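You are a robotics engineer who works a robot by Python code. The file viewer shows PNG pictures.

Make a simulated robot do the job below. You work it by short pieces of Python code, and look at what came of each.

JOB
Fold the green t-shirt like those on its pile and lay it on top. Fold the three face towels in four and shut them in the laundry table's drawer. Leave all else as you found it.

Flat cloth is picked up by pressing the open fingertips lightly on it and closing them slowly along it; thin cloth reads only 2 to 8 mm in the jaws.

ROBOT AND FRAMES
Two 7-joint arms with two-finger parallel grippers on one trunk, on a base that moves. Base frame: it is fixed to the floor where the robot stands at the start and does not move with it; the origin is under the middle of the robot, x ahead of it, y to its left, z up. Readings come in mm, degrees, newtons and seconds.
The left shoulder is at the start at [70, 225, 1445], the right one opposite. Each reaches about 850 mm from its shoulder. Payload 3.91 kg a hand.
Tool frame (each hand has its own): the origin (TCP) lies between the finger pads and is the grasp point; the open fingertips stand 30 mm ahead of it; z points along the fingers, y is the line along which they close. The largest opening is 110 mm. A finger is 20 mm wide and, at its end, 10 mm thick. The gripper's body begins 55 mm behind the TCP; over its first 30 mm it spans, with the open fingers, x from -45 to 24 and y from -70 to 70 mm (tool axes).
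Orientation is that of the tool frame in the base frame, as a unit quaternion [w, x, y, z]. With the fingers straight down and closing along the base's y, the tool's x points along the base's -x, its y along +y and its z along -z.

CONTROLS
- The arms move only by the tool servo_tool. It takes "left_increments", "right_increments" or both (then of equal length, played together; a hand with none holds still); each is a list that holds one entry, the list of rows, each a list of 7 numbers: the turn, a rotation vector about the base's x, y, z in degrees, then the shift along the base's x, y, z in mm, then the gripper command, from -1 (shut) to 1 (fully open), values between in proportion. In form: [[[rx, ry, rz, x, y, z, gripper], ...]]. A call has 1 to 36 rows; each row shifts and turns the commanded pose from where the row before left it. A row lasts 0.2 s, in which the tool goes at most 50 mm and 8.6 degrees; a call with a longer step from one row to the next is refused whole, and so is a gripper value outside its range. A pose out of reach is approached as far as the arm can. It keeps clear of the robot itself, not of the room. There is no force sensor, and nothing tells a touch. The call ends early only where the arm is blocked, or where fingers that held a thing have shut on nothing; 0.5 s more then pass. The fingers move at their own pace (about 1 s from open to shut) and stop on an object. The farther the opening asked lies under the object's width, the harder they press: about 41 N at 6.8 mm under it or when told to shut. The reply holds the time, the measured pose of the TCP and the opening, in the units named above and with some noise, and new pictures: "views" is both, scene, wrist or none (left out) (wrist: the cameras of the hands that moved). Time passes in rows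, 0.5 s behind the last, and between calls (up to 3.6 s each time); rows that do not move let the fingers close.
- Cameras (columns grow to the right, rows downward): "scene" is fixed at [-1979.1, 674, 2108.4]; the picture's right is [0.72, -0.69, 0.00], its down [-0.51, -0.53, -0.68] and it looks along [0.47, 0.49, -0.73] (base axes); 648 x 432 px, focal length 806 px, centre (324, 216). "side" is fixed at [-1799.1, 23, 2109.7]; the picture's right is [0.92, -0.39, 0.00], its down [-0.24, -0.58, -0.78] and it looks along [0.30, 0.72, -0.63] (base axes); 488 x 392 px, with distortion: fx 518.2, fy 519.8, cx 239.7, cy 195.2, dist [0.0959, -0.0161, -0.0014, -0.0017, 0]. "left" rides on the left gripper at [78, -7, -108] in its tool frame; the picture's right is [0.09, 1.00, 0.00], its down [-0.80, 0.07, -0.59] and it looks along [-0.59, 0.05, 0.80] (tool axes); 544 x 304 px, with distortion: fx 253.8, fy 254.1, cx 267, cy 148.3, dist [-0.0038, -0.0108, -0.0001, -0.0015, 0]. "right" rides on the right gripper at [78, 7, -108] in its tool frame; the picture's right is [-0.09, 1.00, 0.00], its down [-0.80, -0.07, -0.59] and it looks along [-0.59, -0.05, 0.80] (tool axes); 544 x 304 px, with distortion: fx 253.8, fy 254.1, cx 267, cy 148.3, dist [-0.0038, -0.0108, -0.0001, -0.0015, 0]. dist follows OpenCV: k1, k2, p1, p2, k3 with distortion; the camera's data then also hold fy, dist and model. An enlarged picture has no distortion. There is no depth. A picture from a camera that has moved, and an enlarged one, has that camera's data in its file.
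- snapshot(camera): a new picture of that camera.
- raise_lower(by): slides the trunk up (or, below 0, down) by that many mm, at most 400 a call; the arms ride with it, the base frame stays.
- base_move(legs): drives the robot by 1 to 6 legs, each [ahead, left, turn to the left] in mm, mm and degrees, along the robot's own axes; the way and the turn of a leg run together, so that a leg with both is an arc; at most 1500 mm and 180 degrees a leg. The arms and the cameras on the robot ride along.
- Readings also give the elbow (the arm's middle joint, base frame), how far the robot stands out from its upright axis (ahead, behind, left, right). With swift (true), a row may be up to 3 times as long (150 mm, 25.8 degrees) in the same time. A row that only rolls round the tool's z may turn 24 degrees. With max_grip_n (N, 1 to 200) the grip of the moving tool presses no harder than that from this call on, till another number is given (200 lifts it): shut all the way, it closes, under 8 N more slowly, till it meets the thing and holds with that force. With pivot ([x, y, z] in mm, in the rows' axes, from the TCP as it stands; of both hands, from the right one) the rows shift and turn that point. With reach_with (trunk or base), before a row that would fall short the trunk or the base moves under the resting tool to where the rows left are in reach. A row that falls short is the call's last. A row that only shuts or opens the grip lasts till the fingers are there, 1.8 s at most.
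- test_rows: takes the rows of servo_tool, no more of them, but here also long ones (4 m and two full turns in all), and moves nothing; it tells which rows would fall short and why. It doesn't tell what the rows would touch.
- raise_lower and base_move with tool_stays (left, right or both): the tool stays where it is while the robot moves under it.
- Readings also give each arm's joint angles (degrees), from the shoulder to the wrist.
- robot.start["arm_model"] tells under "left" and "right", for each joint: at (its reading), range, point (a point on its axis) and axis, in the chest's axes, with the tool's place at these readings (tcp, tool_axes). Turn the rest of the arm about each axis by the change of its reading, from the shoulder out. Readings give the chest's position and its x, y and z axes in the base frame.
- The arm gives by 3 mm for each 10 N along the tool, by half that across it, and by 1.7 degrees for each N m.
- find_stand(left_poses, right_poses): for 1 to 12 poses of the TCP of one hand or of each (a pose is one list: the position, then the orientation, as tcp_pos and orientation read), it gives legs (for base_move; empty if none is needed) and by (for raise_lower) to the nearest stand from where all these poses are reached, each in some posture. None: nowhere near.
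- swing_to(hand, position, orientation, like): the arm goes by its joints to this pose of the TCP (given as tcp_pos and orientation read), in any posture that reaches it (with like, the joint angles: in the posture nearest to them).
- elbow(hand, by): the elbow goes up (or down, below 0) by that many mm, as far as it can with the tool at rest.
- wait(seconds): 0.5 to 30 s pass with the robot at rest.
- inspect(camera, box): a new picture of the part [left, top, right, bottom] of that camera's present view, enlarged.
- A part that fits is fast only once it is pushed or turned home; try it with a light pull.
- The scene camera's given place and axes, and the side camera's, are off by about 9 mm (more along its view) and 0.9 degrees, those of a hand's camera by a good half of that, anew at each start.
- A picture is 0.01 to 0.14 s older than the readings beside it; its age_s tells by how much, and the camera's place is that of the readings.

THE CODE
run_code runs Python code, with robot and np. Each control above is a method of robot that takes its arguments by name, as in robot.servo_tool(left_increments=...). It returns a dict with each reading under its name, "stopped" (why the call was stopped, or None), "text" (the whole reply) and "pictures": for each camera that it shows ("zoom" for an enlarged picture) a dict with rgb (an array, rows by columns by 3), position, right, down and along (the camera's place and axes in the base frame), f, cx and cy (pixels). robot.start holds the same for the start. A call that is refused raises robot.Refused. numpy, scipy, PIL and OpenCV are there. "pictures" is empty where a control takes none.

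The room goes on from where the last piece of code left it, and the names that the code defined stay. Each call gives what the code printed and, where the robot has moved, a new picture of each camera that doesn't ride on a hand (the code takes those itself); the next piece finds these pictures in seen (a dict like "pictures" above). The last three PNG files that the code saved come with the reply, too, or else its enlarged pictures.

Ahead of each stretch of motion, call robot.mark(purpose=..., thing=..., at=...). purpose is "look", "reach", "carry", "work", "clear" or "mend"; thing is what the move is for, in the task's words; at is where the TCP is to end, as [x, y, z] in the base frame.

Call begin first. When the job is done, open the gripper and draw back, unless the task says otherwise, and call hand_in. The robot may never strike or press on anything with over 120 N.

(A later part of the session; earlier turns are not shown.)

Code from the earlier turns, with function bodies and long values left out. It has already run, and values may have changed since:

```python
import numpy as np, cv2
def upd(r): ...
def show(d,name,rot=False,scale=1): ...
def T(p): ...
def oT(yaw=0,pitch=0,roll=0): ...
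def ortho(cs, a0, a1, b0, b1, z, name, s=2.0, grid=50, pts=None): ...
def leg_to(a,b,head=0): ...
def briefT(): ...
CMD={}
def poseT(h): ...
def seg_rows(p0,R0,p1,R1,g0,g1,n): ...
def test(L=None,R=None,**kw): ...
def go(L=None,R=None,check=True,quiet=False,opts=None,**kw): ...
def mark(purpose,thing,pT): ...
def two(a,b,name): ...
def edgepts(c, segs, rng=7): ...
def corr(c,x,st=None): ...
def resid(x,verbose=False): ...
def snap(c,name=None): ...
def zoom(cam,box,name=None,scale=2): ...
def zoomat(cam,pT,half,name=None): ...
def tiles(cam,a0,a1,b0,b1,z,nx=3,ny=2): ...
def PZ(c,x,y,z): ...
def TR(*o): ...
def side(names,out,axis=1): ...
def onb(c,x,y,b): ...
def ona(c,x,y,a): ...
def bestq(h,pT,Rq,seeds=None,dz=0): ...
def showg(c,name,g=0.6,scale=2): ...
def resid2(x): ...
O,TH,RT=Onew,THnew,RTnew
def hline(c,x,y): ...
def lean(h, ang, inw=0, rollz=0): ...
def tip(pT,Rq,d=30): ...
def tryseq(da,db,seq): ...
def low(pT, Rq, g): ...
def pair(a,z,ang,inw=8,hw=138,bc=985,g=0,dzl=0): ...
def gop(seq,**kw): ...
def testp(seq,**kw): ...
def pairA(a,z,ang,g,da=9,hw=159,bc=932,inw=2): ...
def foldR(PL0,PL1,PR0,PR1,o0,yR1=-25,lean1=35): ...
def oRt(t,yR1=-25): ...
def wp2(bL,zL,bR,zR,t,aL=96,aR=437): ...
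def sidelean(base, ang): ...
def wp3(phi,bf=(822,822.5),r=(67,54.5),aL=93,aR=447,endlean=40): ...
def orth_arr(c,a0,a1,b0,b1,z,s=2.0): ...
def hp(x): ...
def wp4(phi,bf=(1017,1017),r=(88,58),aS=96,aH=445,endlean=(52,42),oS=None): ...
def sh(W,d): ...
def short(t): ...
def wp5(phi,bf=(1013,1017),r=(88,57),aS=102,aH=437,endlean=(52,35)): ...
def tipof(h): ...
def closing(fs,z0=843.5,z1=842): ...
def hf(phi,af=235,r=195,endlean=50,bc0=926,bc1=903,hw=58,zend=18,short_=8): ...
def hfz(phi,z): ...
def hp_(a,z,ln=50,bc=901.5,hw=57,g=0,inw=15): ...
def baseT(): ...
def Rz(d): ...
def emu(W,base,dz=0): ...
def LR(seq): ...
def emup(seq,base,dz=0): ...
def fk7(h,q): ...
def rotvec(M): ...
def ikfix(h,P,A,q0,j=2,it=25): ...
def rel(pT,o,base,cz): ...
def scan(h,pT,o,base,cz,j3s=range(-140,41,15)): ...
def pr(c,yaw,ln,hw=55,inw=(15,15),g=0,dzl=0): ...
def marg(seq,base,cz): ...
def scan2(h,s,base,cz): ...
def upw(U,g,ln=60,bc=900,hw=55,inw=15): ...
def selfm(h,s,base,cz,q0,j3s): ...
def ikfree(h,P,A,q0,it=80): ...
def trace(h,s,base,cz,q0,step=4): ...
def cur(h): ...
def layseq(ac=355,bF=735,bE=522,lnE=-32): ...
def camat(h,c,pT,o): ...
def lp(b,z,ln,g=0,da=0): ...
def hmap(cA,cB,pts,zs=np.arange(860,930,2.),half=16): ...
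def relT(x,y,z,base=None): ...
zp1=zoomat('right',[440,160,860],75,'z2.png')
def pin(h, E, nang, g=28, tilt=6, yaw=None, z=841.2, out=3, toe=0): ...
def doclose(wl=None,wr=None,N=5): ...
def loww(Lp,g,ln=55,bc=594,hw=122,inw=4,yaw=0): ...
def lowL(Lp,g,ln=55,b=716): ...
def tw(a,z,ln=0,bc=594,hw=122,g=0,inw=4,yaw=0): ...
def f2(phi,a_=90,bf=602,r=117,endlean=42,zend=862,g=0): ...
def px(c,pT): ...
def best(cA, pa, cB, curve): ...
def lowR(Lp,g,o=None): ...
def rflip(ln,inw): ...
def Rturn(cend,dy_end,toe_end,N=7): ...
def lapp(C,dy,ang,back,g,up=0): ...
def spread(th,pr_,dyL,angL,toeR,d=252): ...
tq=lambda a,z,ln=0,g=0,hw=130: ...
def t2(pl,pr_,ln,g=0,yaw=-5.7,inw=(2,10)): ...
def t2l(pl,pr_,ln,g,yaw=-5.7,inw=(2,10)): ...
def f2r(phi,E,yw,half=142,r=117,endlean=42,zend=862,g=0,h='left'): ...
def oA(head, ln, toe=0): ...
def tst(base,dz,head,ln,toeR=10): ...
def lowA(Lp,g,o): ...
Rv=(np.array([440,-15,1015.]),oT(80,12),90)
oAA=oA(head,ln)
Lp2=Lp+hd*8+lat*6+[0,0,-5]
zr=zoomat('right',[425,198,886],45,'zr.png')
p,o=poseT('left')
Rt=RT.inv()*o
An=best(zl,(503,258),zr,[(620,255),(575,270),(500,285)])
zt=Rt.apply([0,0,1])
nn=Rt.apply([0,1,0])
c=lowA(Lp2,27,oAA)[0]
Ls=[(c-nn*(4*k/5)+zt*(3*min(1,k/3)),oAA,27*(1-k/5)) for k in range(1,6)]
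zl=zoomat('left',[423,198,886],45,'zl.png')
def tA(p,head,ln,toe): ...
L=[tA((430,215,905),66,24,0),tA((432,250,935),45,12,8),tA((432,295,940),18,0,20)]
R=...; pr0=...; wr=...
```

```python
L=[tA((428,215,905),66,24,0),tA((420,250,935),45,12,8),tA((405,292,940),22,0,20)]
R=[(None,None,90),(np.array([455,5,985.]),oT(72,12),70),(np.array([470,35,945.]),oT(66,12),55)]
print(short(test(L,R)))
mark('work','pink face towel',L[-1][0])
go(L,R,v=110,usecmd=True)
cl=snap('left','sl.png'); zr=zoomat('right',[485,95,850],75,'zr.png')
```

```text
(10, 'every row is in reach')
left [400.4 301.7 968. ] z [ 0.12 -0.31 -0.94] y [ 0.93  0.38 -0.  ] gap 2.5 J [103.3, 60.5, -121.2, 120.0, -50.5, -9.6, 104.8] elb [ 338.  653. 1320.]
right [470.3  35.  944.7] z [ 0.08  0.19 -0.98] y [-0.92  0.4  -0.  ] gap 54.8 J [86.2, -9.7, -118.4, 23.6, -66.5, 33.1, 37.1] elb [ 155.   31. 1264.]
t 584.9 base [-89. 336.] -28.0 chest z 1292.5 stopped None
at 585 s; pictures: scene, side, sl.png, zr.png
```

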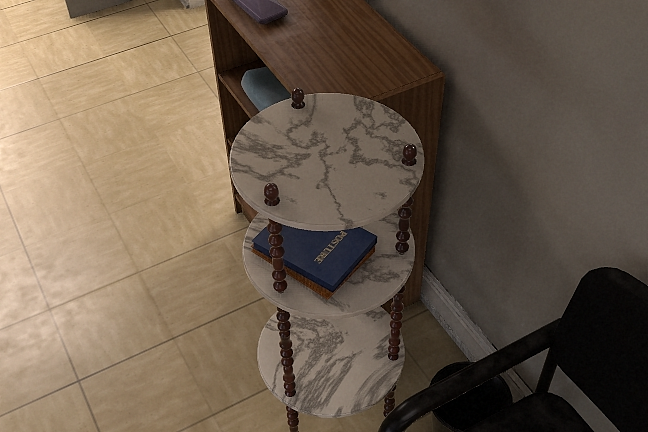

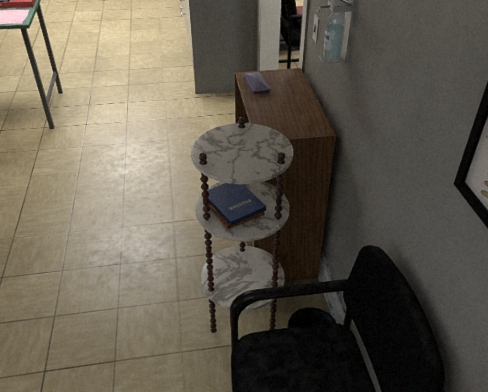

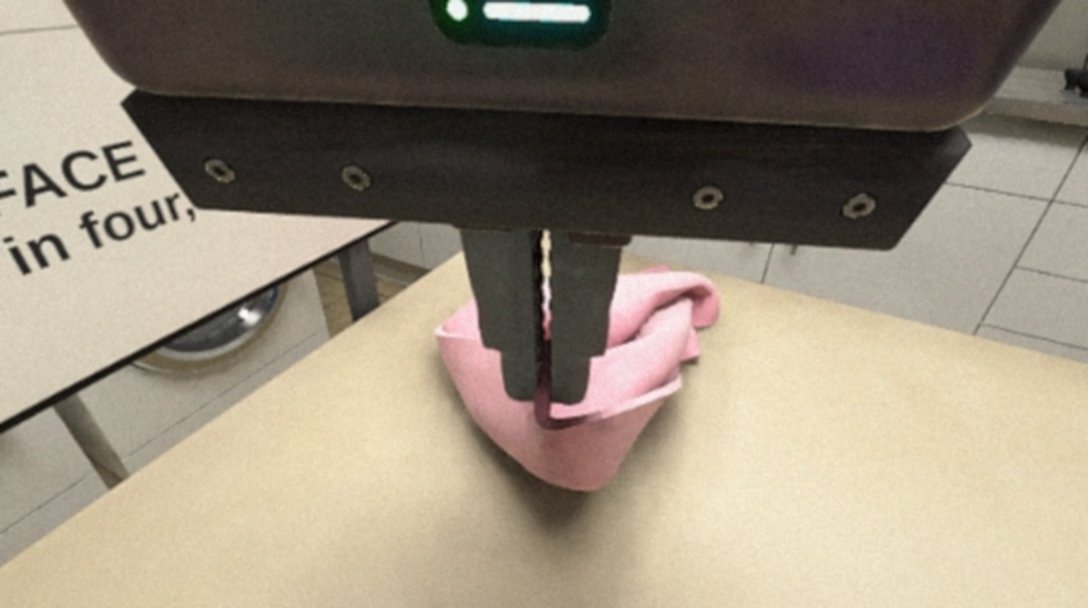

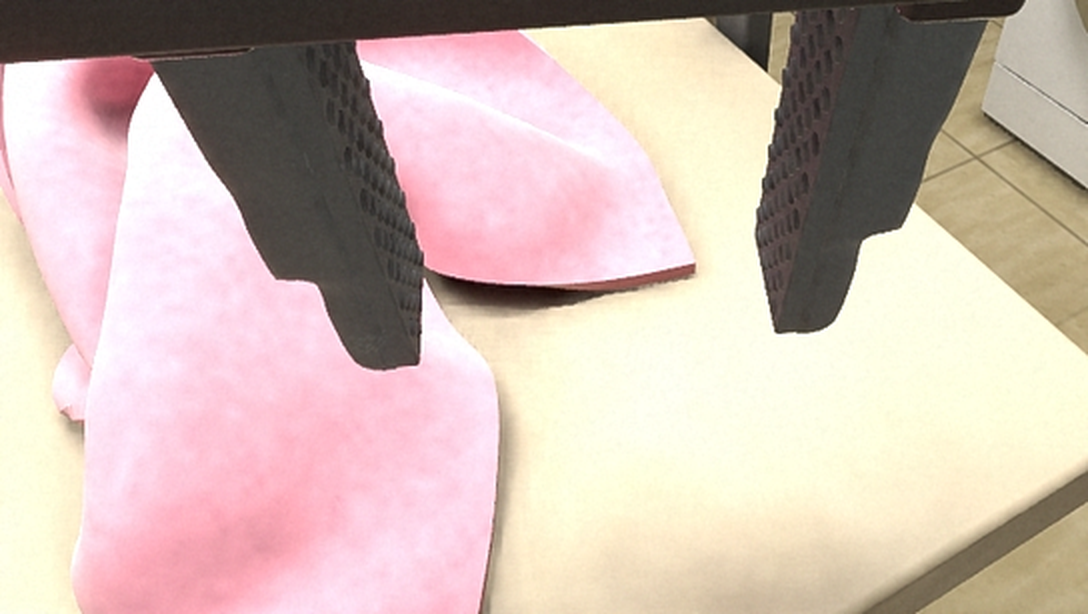

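```python
Bn=PZ(zr,695,264,844.5); e1=PZ(zr,660,190,845); e2=PZ(zr,625,125,846); s1=PZ(zr,600,278,845); s2=PZ(zr,500,283,850)
print(Bn,e1,e2,s1,s2,PZ(zr,695,274,840.3))
d=(e1-Bn)[:2]; d/=np.linalg.norm(d); ang=np.degrees(np.arctan2(d[1],d[0])); print(ang)
for tilt,toe in [(5,0),(5,6),(5,12),(3,10),(3,16)]:
    wr=pin('right',Bn[:2]+d*14,ang-90,g=26,tilt=tilt,toe=toe)
    print(tilt,toe,short(test(None,[wr(0,40),wr(0,16),wr(),wr(1)])))
```

```text
[526.8  93.  844.5] [533.1 122.  845. ] [538.1 151.6 846. ] [502.5 100.8 845. ] [477.9 107.9 850. ] [527.   93.2 840.3]
77.74342896060018
5 0 (6, [('right', '1, 2, 3, 4, 5', 'joint 3 at its end (1 ', '5.0')])
5 6 (6, [('right', '2, 3, 4, 5', 'joint 3 at its end (1 ', '31.0')])
5 12 (6, [('right', '2, 3, 4, 5', 'joint 3 at its end (1 ', '29.0')])
3 10 (6, [('right', '2, 3, 4, 5', 'joint 3 at its end (1 ', '27.0')])
3 16 (6, [('right', '2, 3, 4, 5', 'joint 3 at its end (1 ', '20.0')])
at 585 s; pictures: scene, side
```

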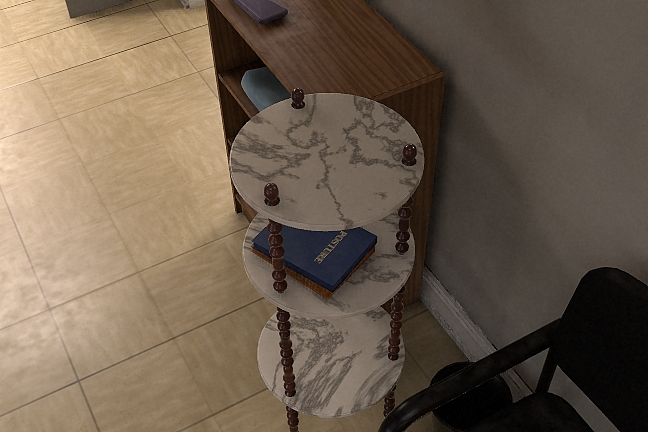

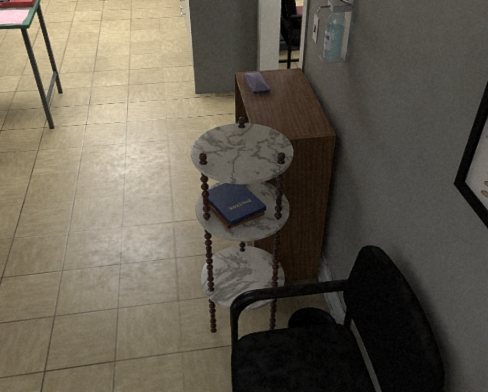

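```python
for a_ in [590,610,630,660]: print(a_,ona(cl,0,425,a_),ona(cl,200,318,a_),ona(cl,392,223,a_),ona(zp1,735,2,a_))
cr=snap('right','sr.png')
for nb2,dz in [((-89,336,-10),0),((-89,336,-5),0),((-100,330,-5),0),((-89,336,-15),-50)]:
  for nang,tilt,toe in [(-60,5,0),(-60,5,8),(-70,5,5)]:
    n=Rz(nang).apply([1,0,0])[:2]
    wr=pin('right',Bn[:2]-n*2,nang,g=28,tilt=tilt,toe=toe)
    Lh=(poseT('left')[0],poseT('left')[1],0); Rh=(poseT('right')[0],poseT('right')[1],55)
    print(nb2,dz,nang,tilt,toe,short(test(emu([Lh]*5,nb2,dz),emu([Rh,wr(0,50),wr(0,16),wr(),wr(1)],nb2,dz))))
```

```text
590 [590.  376.5 900.6] [590.  296.5 900.9] [590.  160.3 898. ] [590.  172.7 843.4]
610 [610.  374.4 888.5] [610.  287.7 888.8] [610.  140.1 885.6] [610.  173.  826.4]
630 [630.  372.3 876.4] [630.  278.8 876.7] [630.  119.8 873.3] [630.  173.3 809.4]
660 [660.  369.1 858.2] [660.  265.6 858.6] [660.   89.5 854.8] [660.  173.7 783.9]
(-89, 336, -10) 0 -60 5 0 (14, 'every row is in reach')
(-89, 336, -10) 0 -60 5 8 (14, 'every row is in reach')
(-89, 336, -10) 0 -70 5 5 (16, 'every row is in reach')
(-89, 336, -5) 0 -60 5 0 (16, 'every row is in reach')
(-89, 336, -5) 0 -60 5 8 (16, 'every row is in reach')
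(-89, 336, -5) 0 -70 5 5 (18, 'every row is in reach')
(-100, 330, -5) 0 -60 5 0 (15, 'every row is in reach')
(-100, 330, -5) 0 -60 5 8 (15, 'every row is in reach')
(-100, 330, -5) 0 -70 5 5 (17, 'every row is in reach')
(-89, 336, -15) -50 -60 5 0 (13, [('right', '12', 'joint 3 at its end (1 ', '16.0')])
(-89, 336, -15) -50 -60 5 8 (13, 'every row is in reach')
(-89, 336, -15) -50 -70 5 5 (15, 'every row is in reach')
at 585 s; pictures: scene, side, sr.png
```

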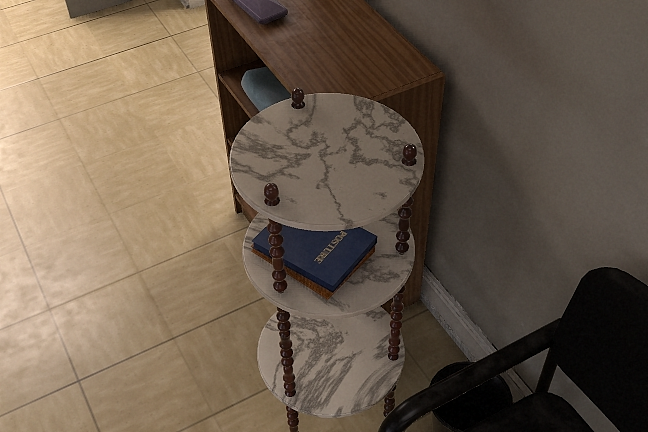

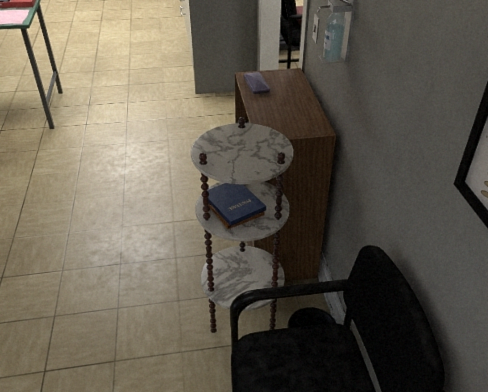

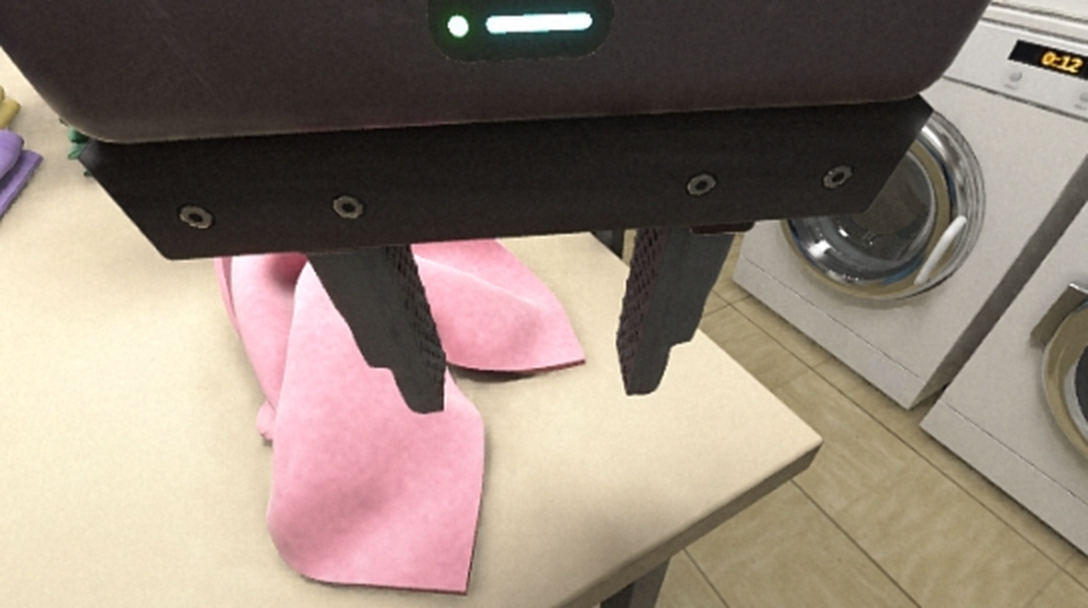

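```python
nang=-60; n=Rz(nang).apply([1,0,0])[:2]
wr=pin('right',Bn[:2]-n*1.5,nang,g=30,tilt=5,toe=3)
mark('reach','pink face towel',wr()[0])
upd(robot.base_move(legs=[leg_to(-92,336,-7)],tool_stays='both')); CMD.clear(); briefT()
print(short(test(None,[wr(0,45),wr(0,16),wr(),wr(1)])))
go(None,[wr(0,45),wr(0,16)],v=110)
zr=zoomat('right',[520,104,846],50,'zr.png'); print(px(zr,Bn))
```

```text
left [399.9 299.3 968.5] z [ 0.13 -0.31 -0.94] y [0.93 0.37 0.  ] gap 2.5 J [99.2, 27.2, -114.9, 101.5, -48.7, -0.8, 102.7] elb [ 289.  641. 1325.]
right [466.   32.7 944.8] z [ 0.09  0.19 -0.98] y [-0.91  0.41 -0.  ] gap 54.8 J [87.5, 39.2, -102.2, 69.9, -66.9, 10.6, 49.3] elb [ 169.  -96. 1274.]
t 588.6 base [-95. 338.] -7.1 chest z 1288.5 stopped None
(8, 'every row is in reach')
left [400.2 300.1 968.5] z [ 0.13 -0.32 -0.94] y [0.93 0.37 0.  ] gap 2.5 J [99.3, 27.3, -114.9, 101.6, -48.7, -0.8, 102.8] elb [ 289.  641. 1325.]
right [523.3 102.5 886.6] z [ 0.   0.1 -1. ] y [-0.5   0.86  0.08] gap 29.8 J [79.3, 5.9, -103.7, 24.5, -72.1, 14.0, 74.3] elb [ 239.   59. 1228.]
t 590.4 base [-95. 338.] -7.1 chest z 1288.5 stopped None
(np.float64(626.0), np.float64(299.0))
at 590 s; pictures: scene, side, zr.png
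```

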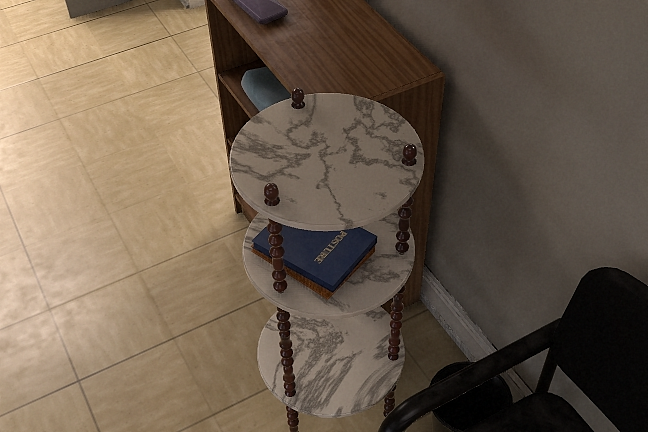

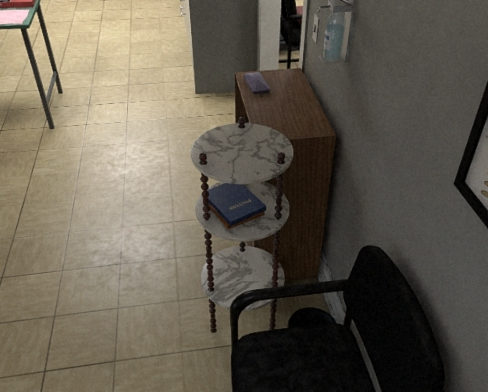

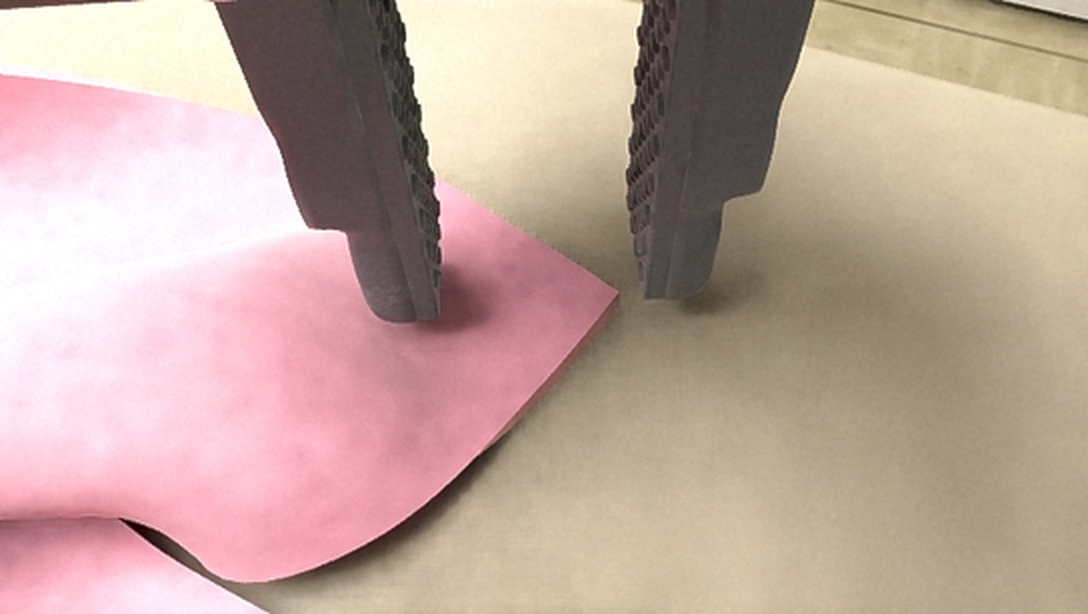

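```python
Bn=PZ(zr,616,291,844.5); print(Bn)
wr=pin('right',Bn[:2]-n*0.5,nang,g=30,tilt=5,toe=3,z=841.4)
go(None,[wr(0,5),wr()],v=40,usecmd=True,quiet=True)
doclose(None,wr)
zr=zoomat('right',[515,110,848],50,'zr.png')
```

```text
[527.4  95.  844.5]
left [399.7 300.2 968.8] z [ 0.13 -0.32 -0.94] y [0.93 0.37 0.  ] gap 2.5 J [99.1, 27.2, -115.0, 101.4, -48.6, -0.8, 102.6] elb [ 290.  640. 1325.]
right [517.9 114.8 872.8] z [ 0.    0.1  -0.99] y [-0.5   0.86  0.09] gap 3.8 J [78.4, 5.3, -106.8, 26.1, -69.4, 16.2, 77.7] elb [ 238.   63. 1224.]
t 593.3 base [-95. 338.] -7.1 chest z 1289.6 stopped None
at 593 s; pictures: scene, side, zr.png
```

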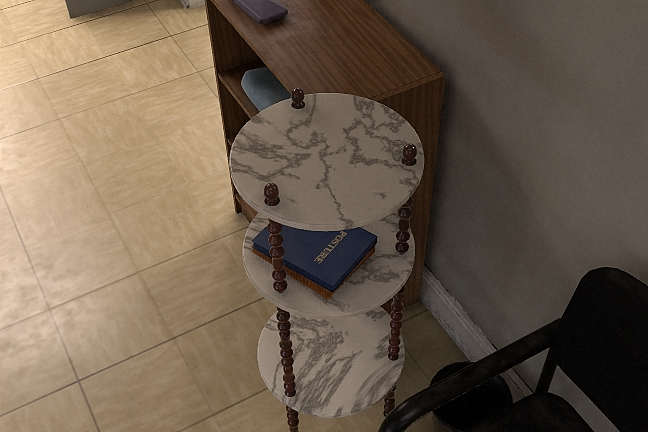

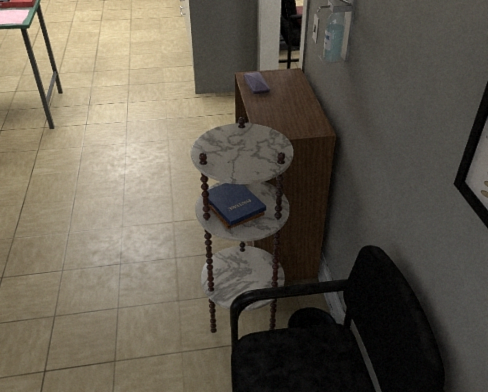

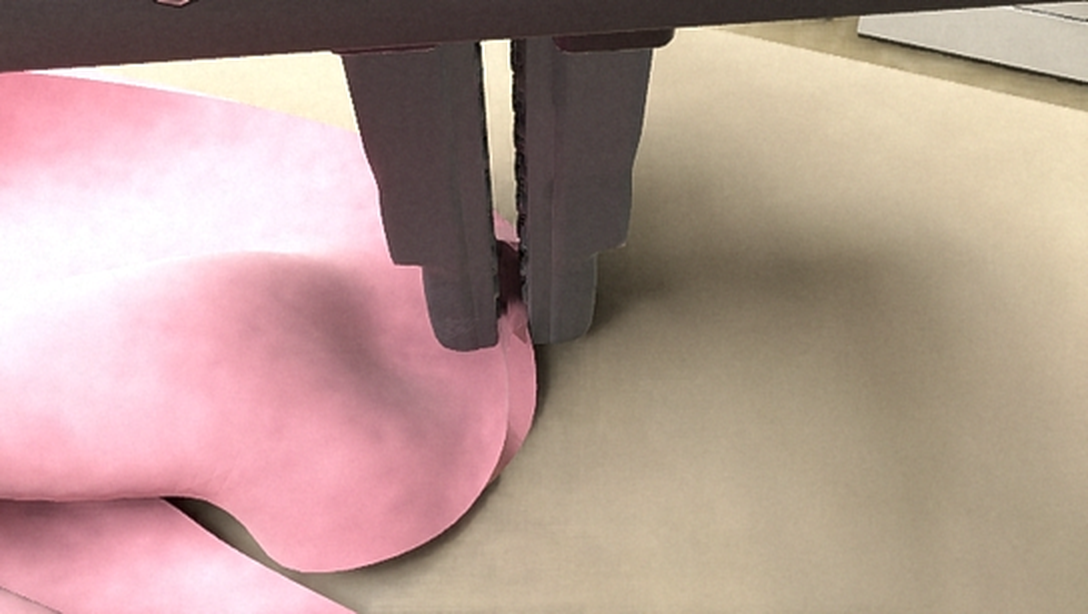

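```python
def tR(p,head,ln,toe): o=Rz(head)*lean('right',ln,toe); return (tip(p,o),o,0)
seq=[(tA((404,292,950),22,0,20),tR((510,110,880),-52,0,8)),(tA((408,315,990),12,0,25),tR((465,90,960),-28,0,20)),pr([410,215,1030],-3,0,hw=134,inw=(30,30))]
print(short(testp(seq)))
mark('work','pink face towel',seq[-1][1][0]+[0,0,150])
gop(seq,v=140,usecmd=True,quiet=True)
upd(robot.raise_lower(by=150)); CMD.clear(); briefT()
cl=snap('left','sl.png'); cr=snap('right','sr.png')
```

```text
(10, 'every row is in reach')
left [ 418.6  362.5 1204.5] z [-0.03 -0.5  -0.86] y [ 1.   -0.05 -0.  ] gap 2.5 J [109.4, 44.3, -115.9, 103.8, -46.0, 22.8, 70.5] elb [ 244.  723. 1504.]
right [ 402.7   66.8 1204.6] z [ 0.03  0.51 -0.86] y [-1.    0.05 -0.  ] gap 3.0 J [95.6, 54.6, -96.9, 89.3, -70.2, 28.7, 35.4] elb [ 106. -147. 1453.]
t 598.4 base [-95. 338.] -7.1 chest z 1437.0 stopped None
at 599 s; pictures: scene, side, sl.png, sr.png
```

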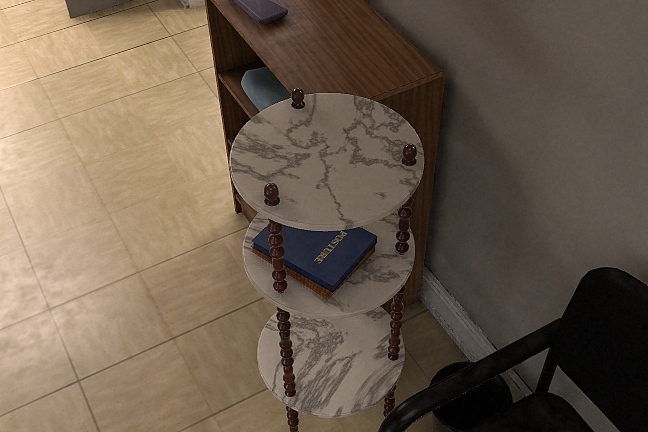

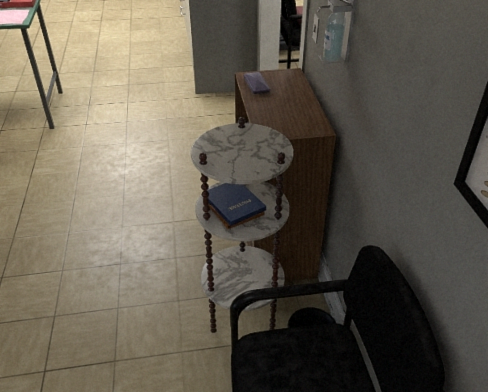

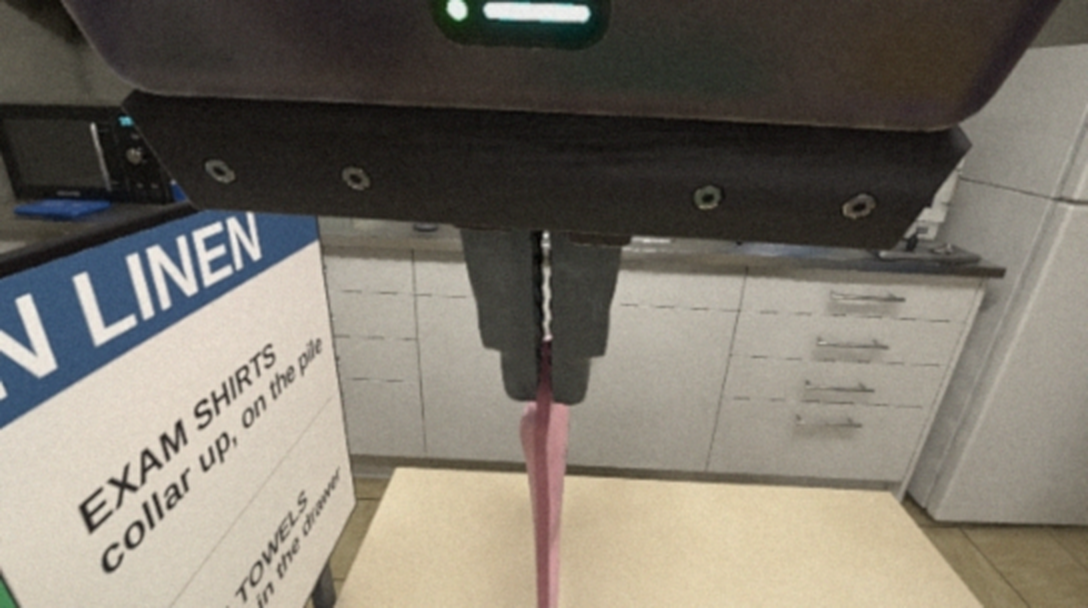

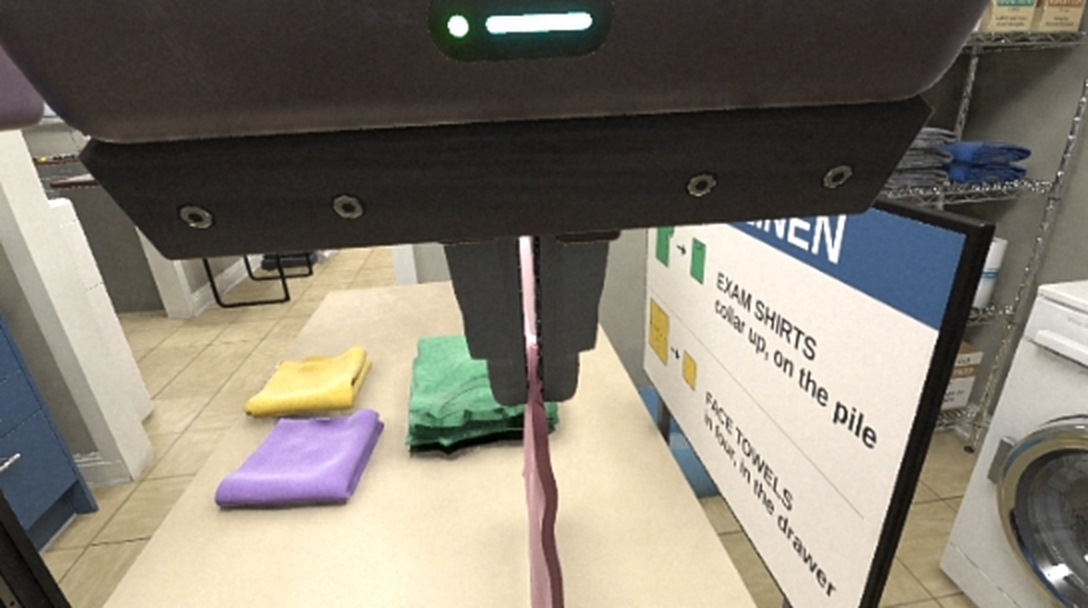

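```python
def leg_between(p,q):
    d=Rz(-p[2]).apply([q[0]-p[0],q[1]-p[1],0])[:2]; dth=q[2]-p[2]; th=np.radians(dth)
    if abs(th)>1e-4:
        V=np.array([[np.sin(th),-(1-np.cos(th))],[1-np.cos(th),np.sin(th)]])/th; d=np.linalg.solve(V,d)
    return [float(d[0]),float(d[1]),float(dth)]
nb=(-344,145,0); BC=215
tq=lambda a,z,ln=0,g=0,hw=135,inw=28: pr([a,BC,z],0,ln,hw=hw,inw=(inw,inw),g=g)
lay=[tq(35,1180),tq(42,1130),tq(120,1066,-4),tq(200,1000,-8),tq(215,965,-6)]
foldp=[tq(186,972,4,inw=26),tq(146,952,16,inw=24),tq(110,918,28,inw=22),tq(80,883,38,inw=20),tq(60,858,44,inw=20)]
print(short(test(emu([s[0] for s in lay+foldp],nb),emu([s[1] for s in lay+foldp],nb))))
m=(-250,280,-3)
mark('carry','pink face towel',[35,215,1200])
upd(robot.base_move(legs=[leg_between(baseT(),m),leg_between(m,nb)])); CMD.clear(); briefT()
```

```text
(25, 'every row is in reach')
left [ 160.6  229.4 1206.4] z [ 0.03 -0.5  -0.86] y [1.   0.07 0.  ] gap 2.5 J [109.6, 44.3, -115.9, 103.8, -46.2, 22.9, 70.4] elb [ -55.  567. 1505.]
right [ 180.4  -66.3 1205.9] z [-0.03  0.5  -0.86] y [-1.   -0.06 -0.  ] gap 3.0 J [95.7, 54.6, -96.9, 89.4, -70.5, 28.6, 35.7] elb [ -87. -313. 1454.]
t 604.1 base [-345.  147.] -0.6 chest z 1437.0 stopped None
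at 604 s; pictures: scene, side
```

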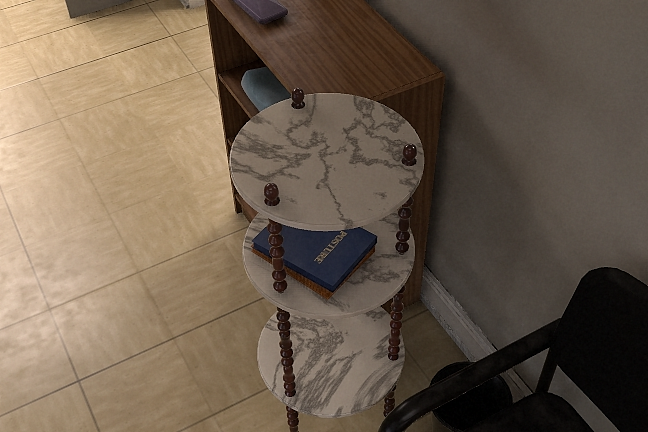

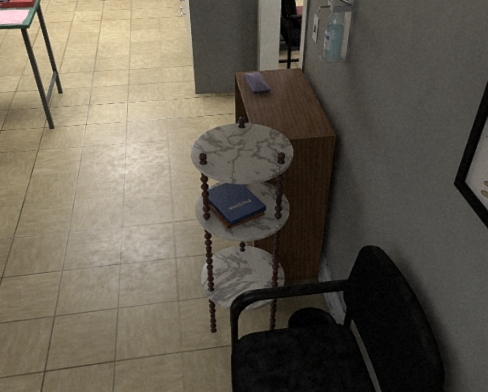

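```python
mark('work','pink face towel',tq(208,962,-6)[1][0])
gop([tq(24,1178)],v=150,usecmd=True,quiet=True)
upd(robot.wait(seconds=0.7))
gop([tq(32,1130),tq(110,1064,-4),tq(185,998,-7),tq(207,962,-6)],v=120,usecmd=True)
cl=snap('left','sl.png'); cr=snap('right','sr.png')
ortho([cl],-30,300,0,420,843,'ol.png'); ortho([cr],-30,300,0,420,843,'or.png')
show(cl,'sl.png',True,2); show(cr,'sr.png',True,2); side(['ol.png','or.png'],'o.png')
```

```text
left [209.  366.4 988. ] z [-0.09 -0.47 -0.88] y [ 0.99 -0.   -0.1 ] gap 2.5 J [83.1, 35.0, -124.8, 62.0, -39.2, 37.7, 40.1] elb [ -21.  529. 1395.]
right [209.9  69.8 989. ] z [-0.09  0.46 -0.88] y [-0.99 -0.    0.1 ] gap 3.0 J [73.9, 22.7, -104.3, 59.0, -51.5, 22.5, 41.1] elb [  -4. -177. 1354.]
t 611.2 base [-345.  147.] -0.6 chest z 1437.0 stopped None
at 611 s; pictures: scene, side, sl.png, sr.png, o.png
```

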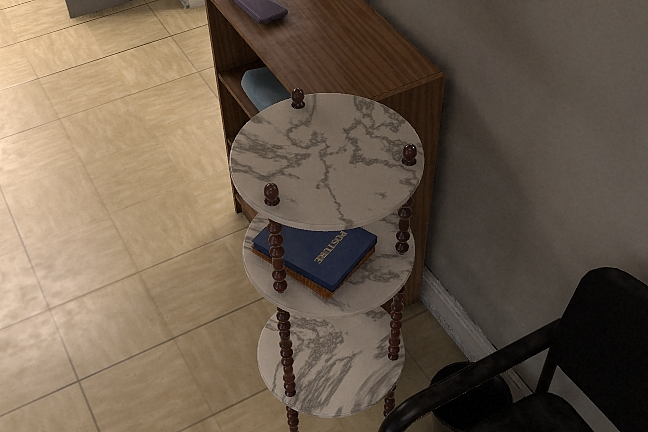

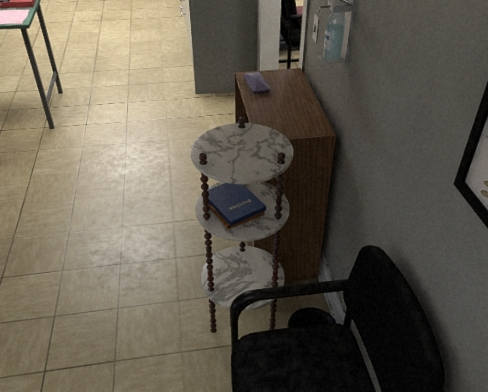

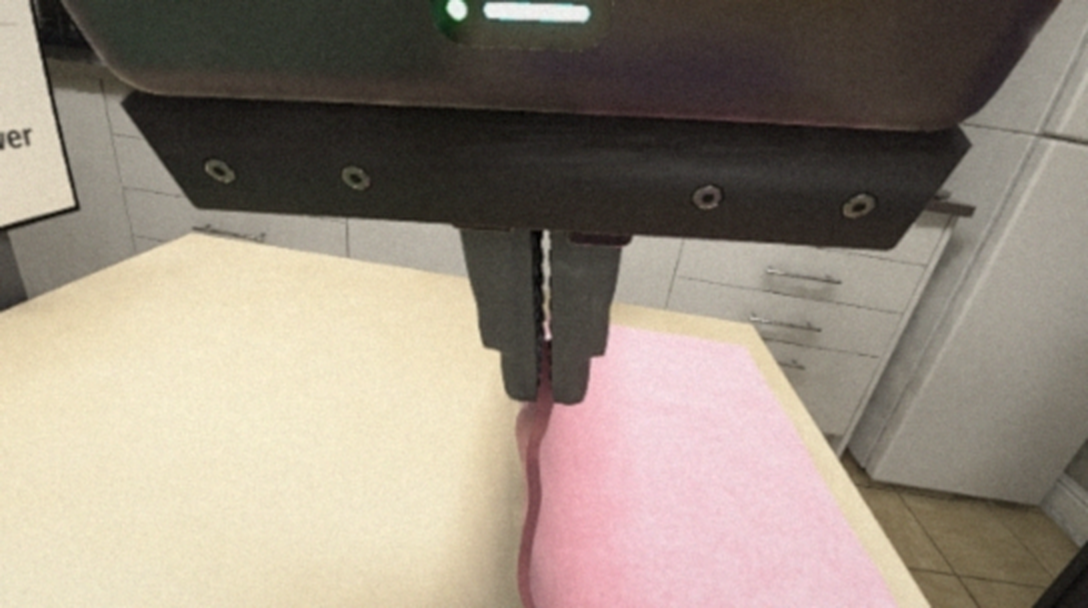

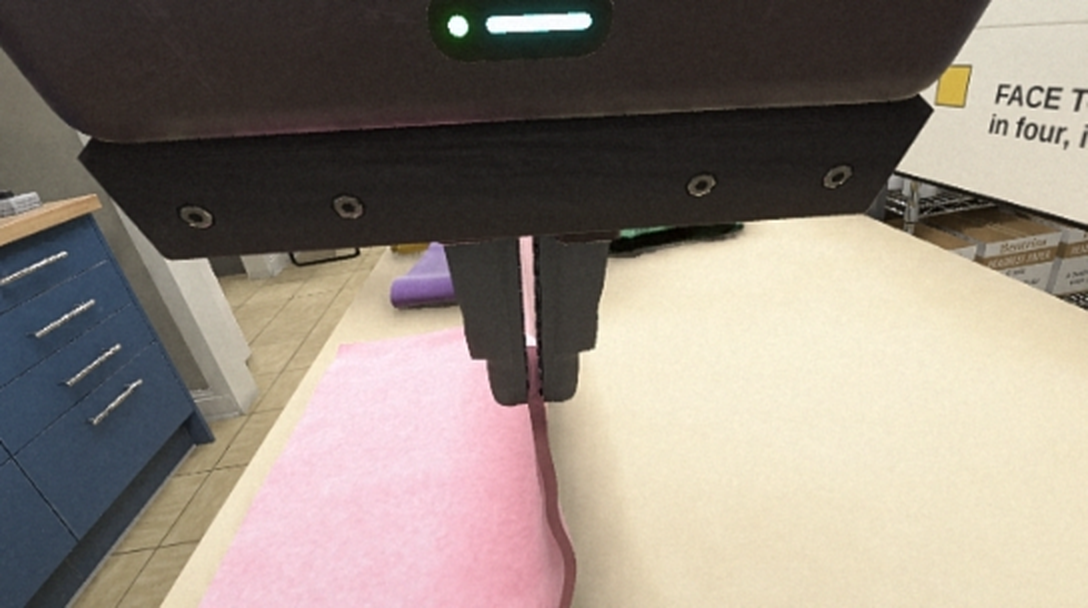

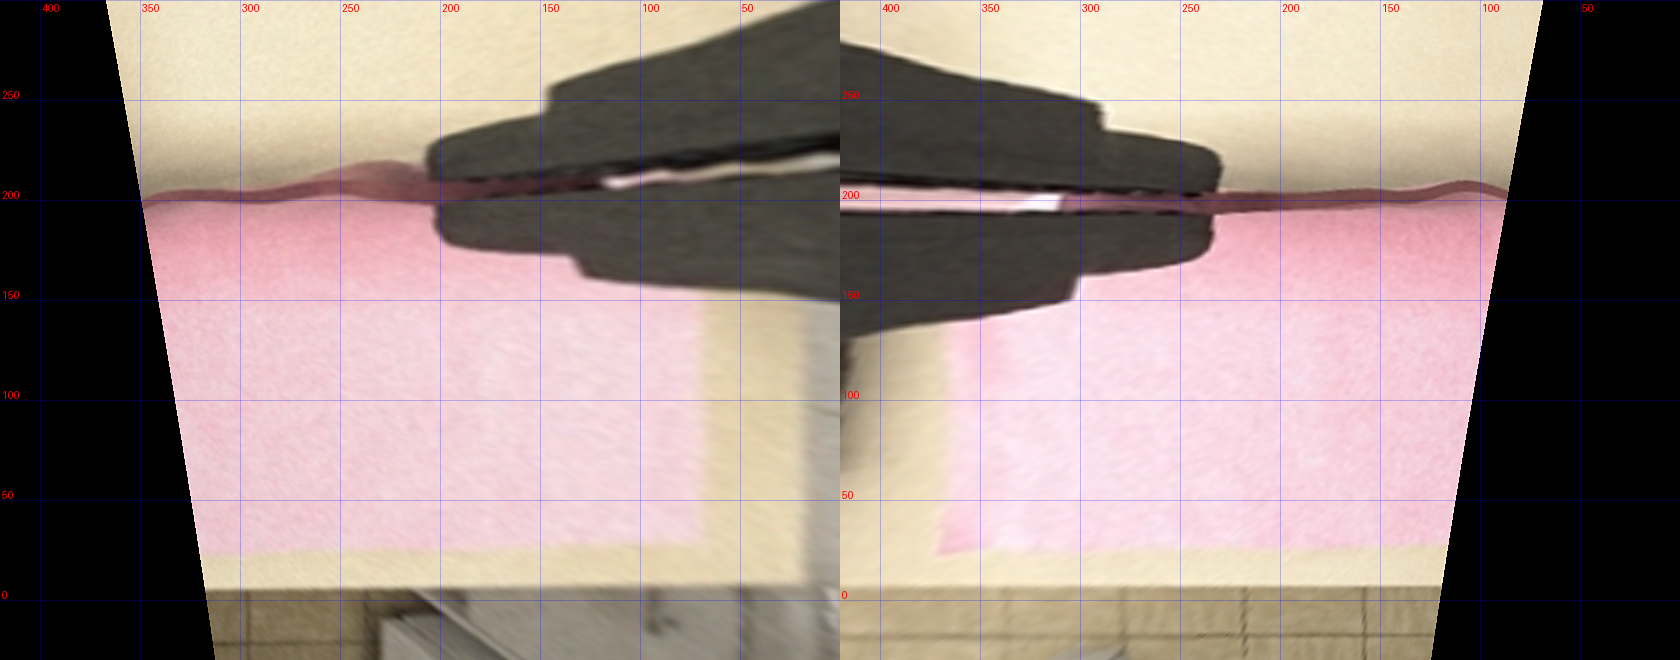

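```python
tq=lambda a,z,ln=0,g=0,hw=136,inw=28: pr([a,218,z],1,ln,hw=hw,inw=(inw,inw),g=g)
foldp=[tq(170,968,4,inw=26),tq(131,950,16,inw=24),tq(96,917,28,inw=22),tq(66,883,38,inw=20),tq(48,859,45,inw=20)]
print(short(testp(foldp)))
mark('work','pink face towel',foldp[-1][1][0])
gop(foldp,v=100,usecmd=True)
z1=zoom('left',[340,300,800,608],'zl.png'); z2=zoom('right',[340,300,800,608],'zr.png')
```

```text
(9, 'every row is in reach')
left [ 23.8 365.8 879.1] z [ 0.67 -0.33 -0.67] y [0.71 0.01 0.71] gap 2.5 J [41.3, 56.7, -122.7, 95.4, 37.5, -18.3, -4.7] elb [-163.  612. 1296.]
right [ 29.7  75.4 879.8] z [ 0.65  0.36 -0.67] y [-0.71 -0.02 -0.7 ] gap 2.8 J [43.0, 36.9, -122.9, 93.9, 35.7, -35.2, -4.9] elb [-114. -246. 1247.]
t 614.3 base [-345.  147.] -0.6 chest z 1437.3 stopped None
at 615 s; pictures: scene, side, zl.png, zr.png
```

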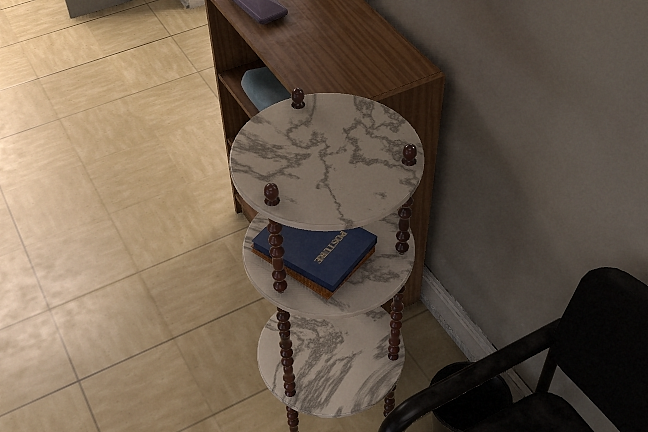

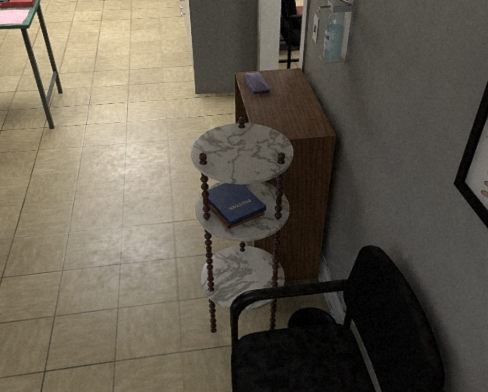

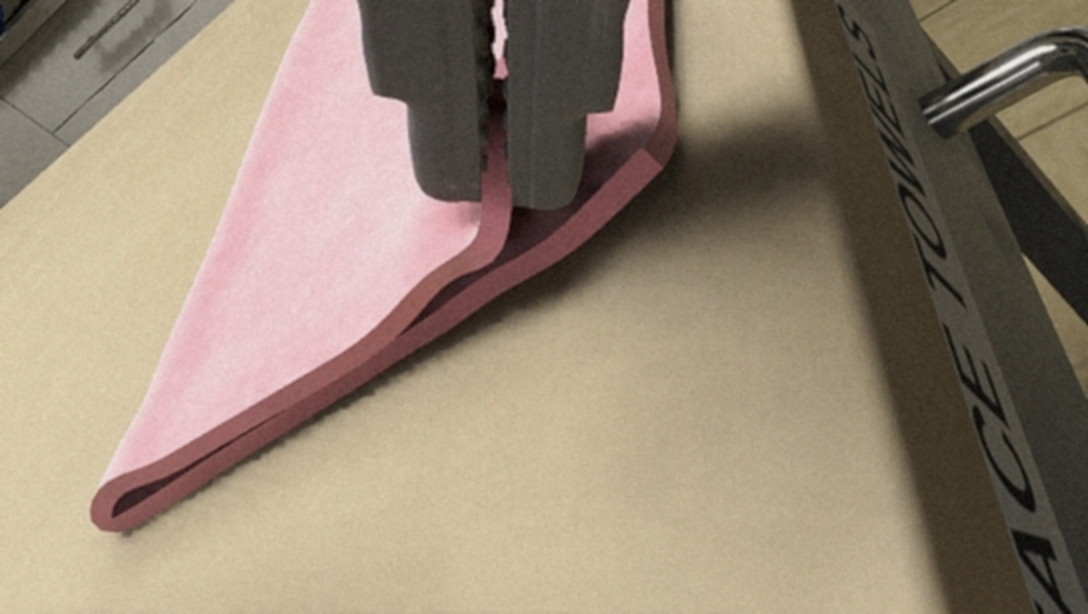

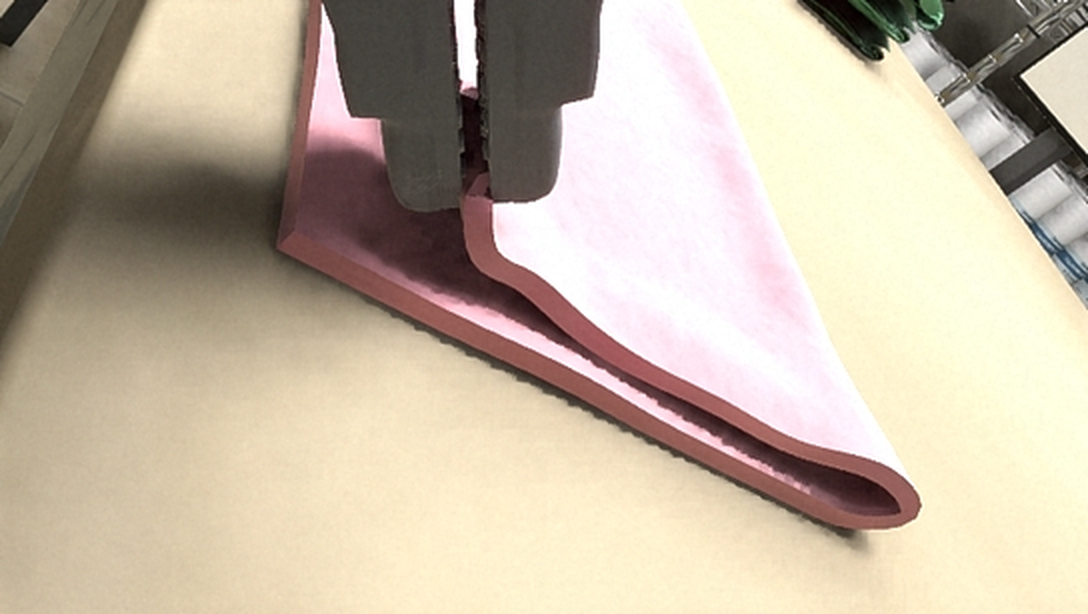

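```python
def tql(a,z,ln,g,hw=136,inw=20):
    return t2l((a-hw*0.01745,218+hw,z),(a+hw*0.01745,218-hw,z),ln,g,yaw=1,inw=(inw,inw))
mark('clear','pink face towel',[0,80,930])
gop([tql(48,858,45,10),tql(48,857.5,45,20),tql(48,857.5,45,20)],n=[1,1,1],usecmd=True,ease=False,quiet=True)
wd=[tql(16,860,45,20),tql(-2,880,41,24,inw=17),tql(20,945,24,50,hw=150,inw=10)]
lookL=(np.array([110,290,1020.]),oT(-140,0),80); lookR=(np.array([100,-50,1020.]),oT(90,6),95)
mid=(np.array([135,225,1010.]),oT(-180,-4),80)
print(short(testp(wd+[(lookL,lookR),(mid,lookR)])))
gop(wd[:1],v=70,usecmd=True,quiet=True,ease=False)
gop(wd[1:]+[(lookL,lookR),(mid,lookR)],usecmd=True)
cl=snap('left','sl.png'); cr=snap('right','sr.png')
ortho([cl],-30,300,0,440,848,'ol.png'); ortho([cr],-30,300,0,440,848,'or.png')
show(cl,'sl.png',True,2); show(cr,'sr.png',True,2); side(['ol.png','or.png'],'o.png')
```

```text
(19, 'every row is in reach')
left [ 135.1  226.7 1008.8] z [ 0.07 -0.   -1.  ] y [ 0. -1.  0.] gap 80.2 J [83.5, 22.0, -112.3, 88.0, -63.3, -9.3, -23.9] elb [   8.  466. 1397.]
right [ 103.5  -46.9 1018.5] z [-0.    0.1  -0.99] y [-1. -0.  0.] gap 94.8 J [62.0, 47.6, -81.7, 96.8, -74.7, -15.8, 44.3] elb [ -84. -288. 1337.]
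t 622.1 base [-345.  147.] -0.6 chest z 1436.4 stopped None
at 622 s; pictures: scene, side, sl.png, sr.png, o.png
```

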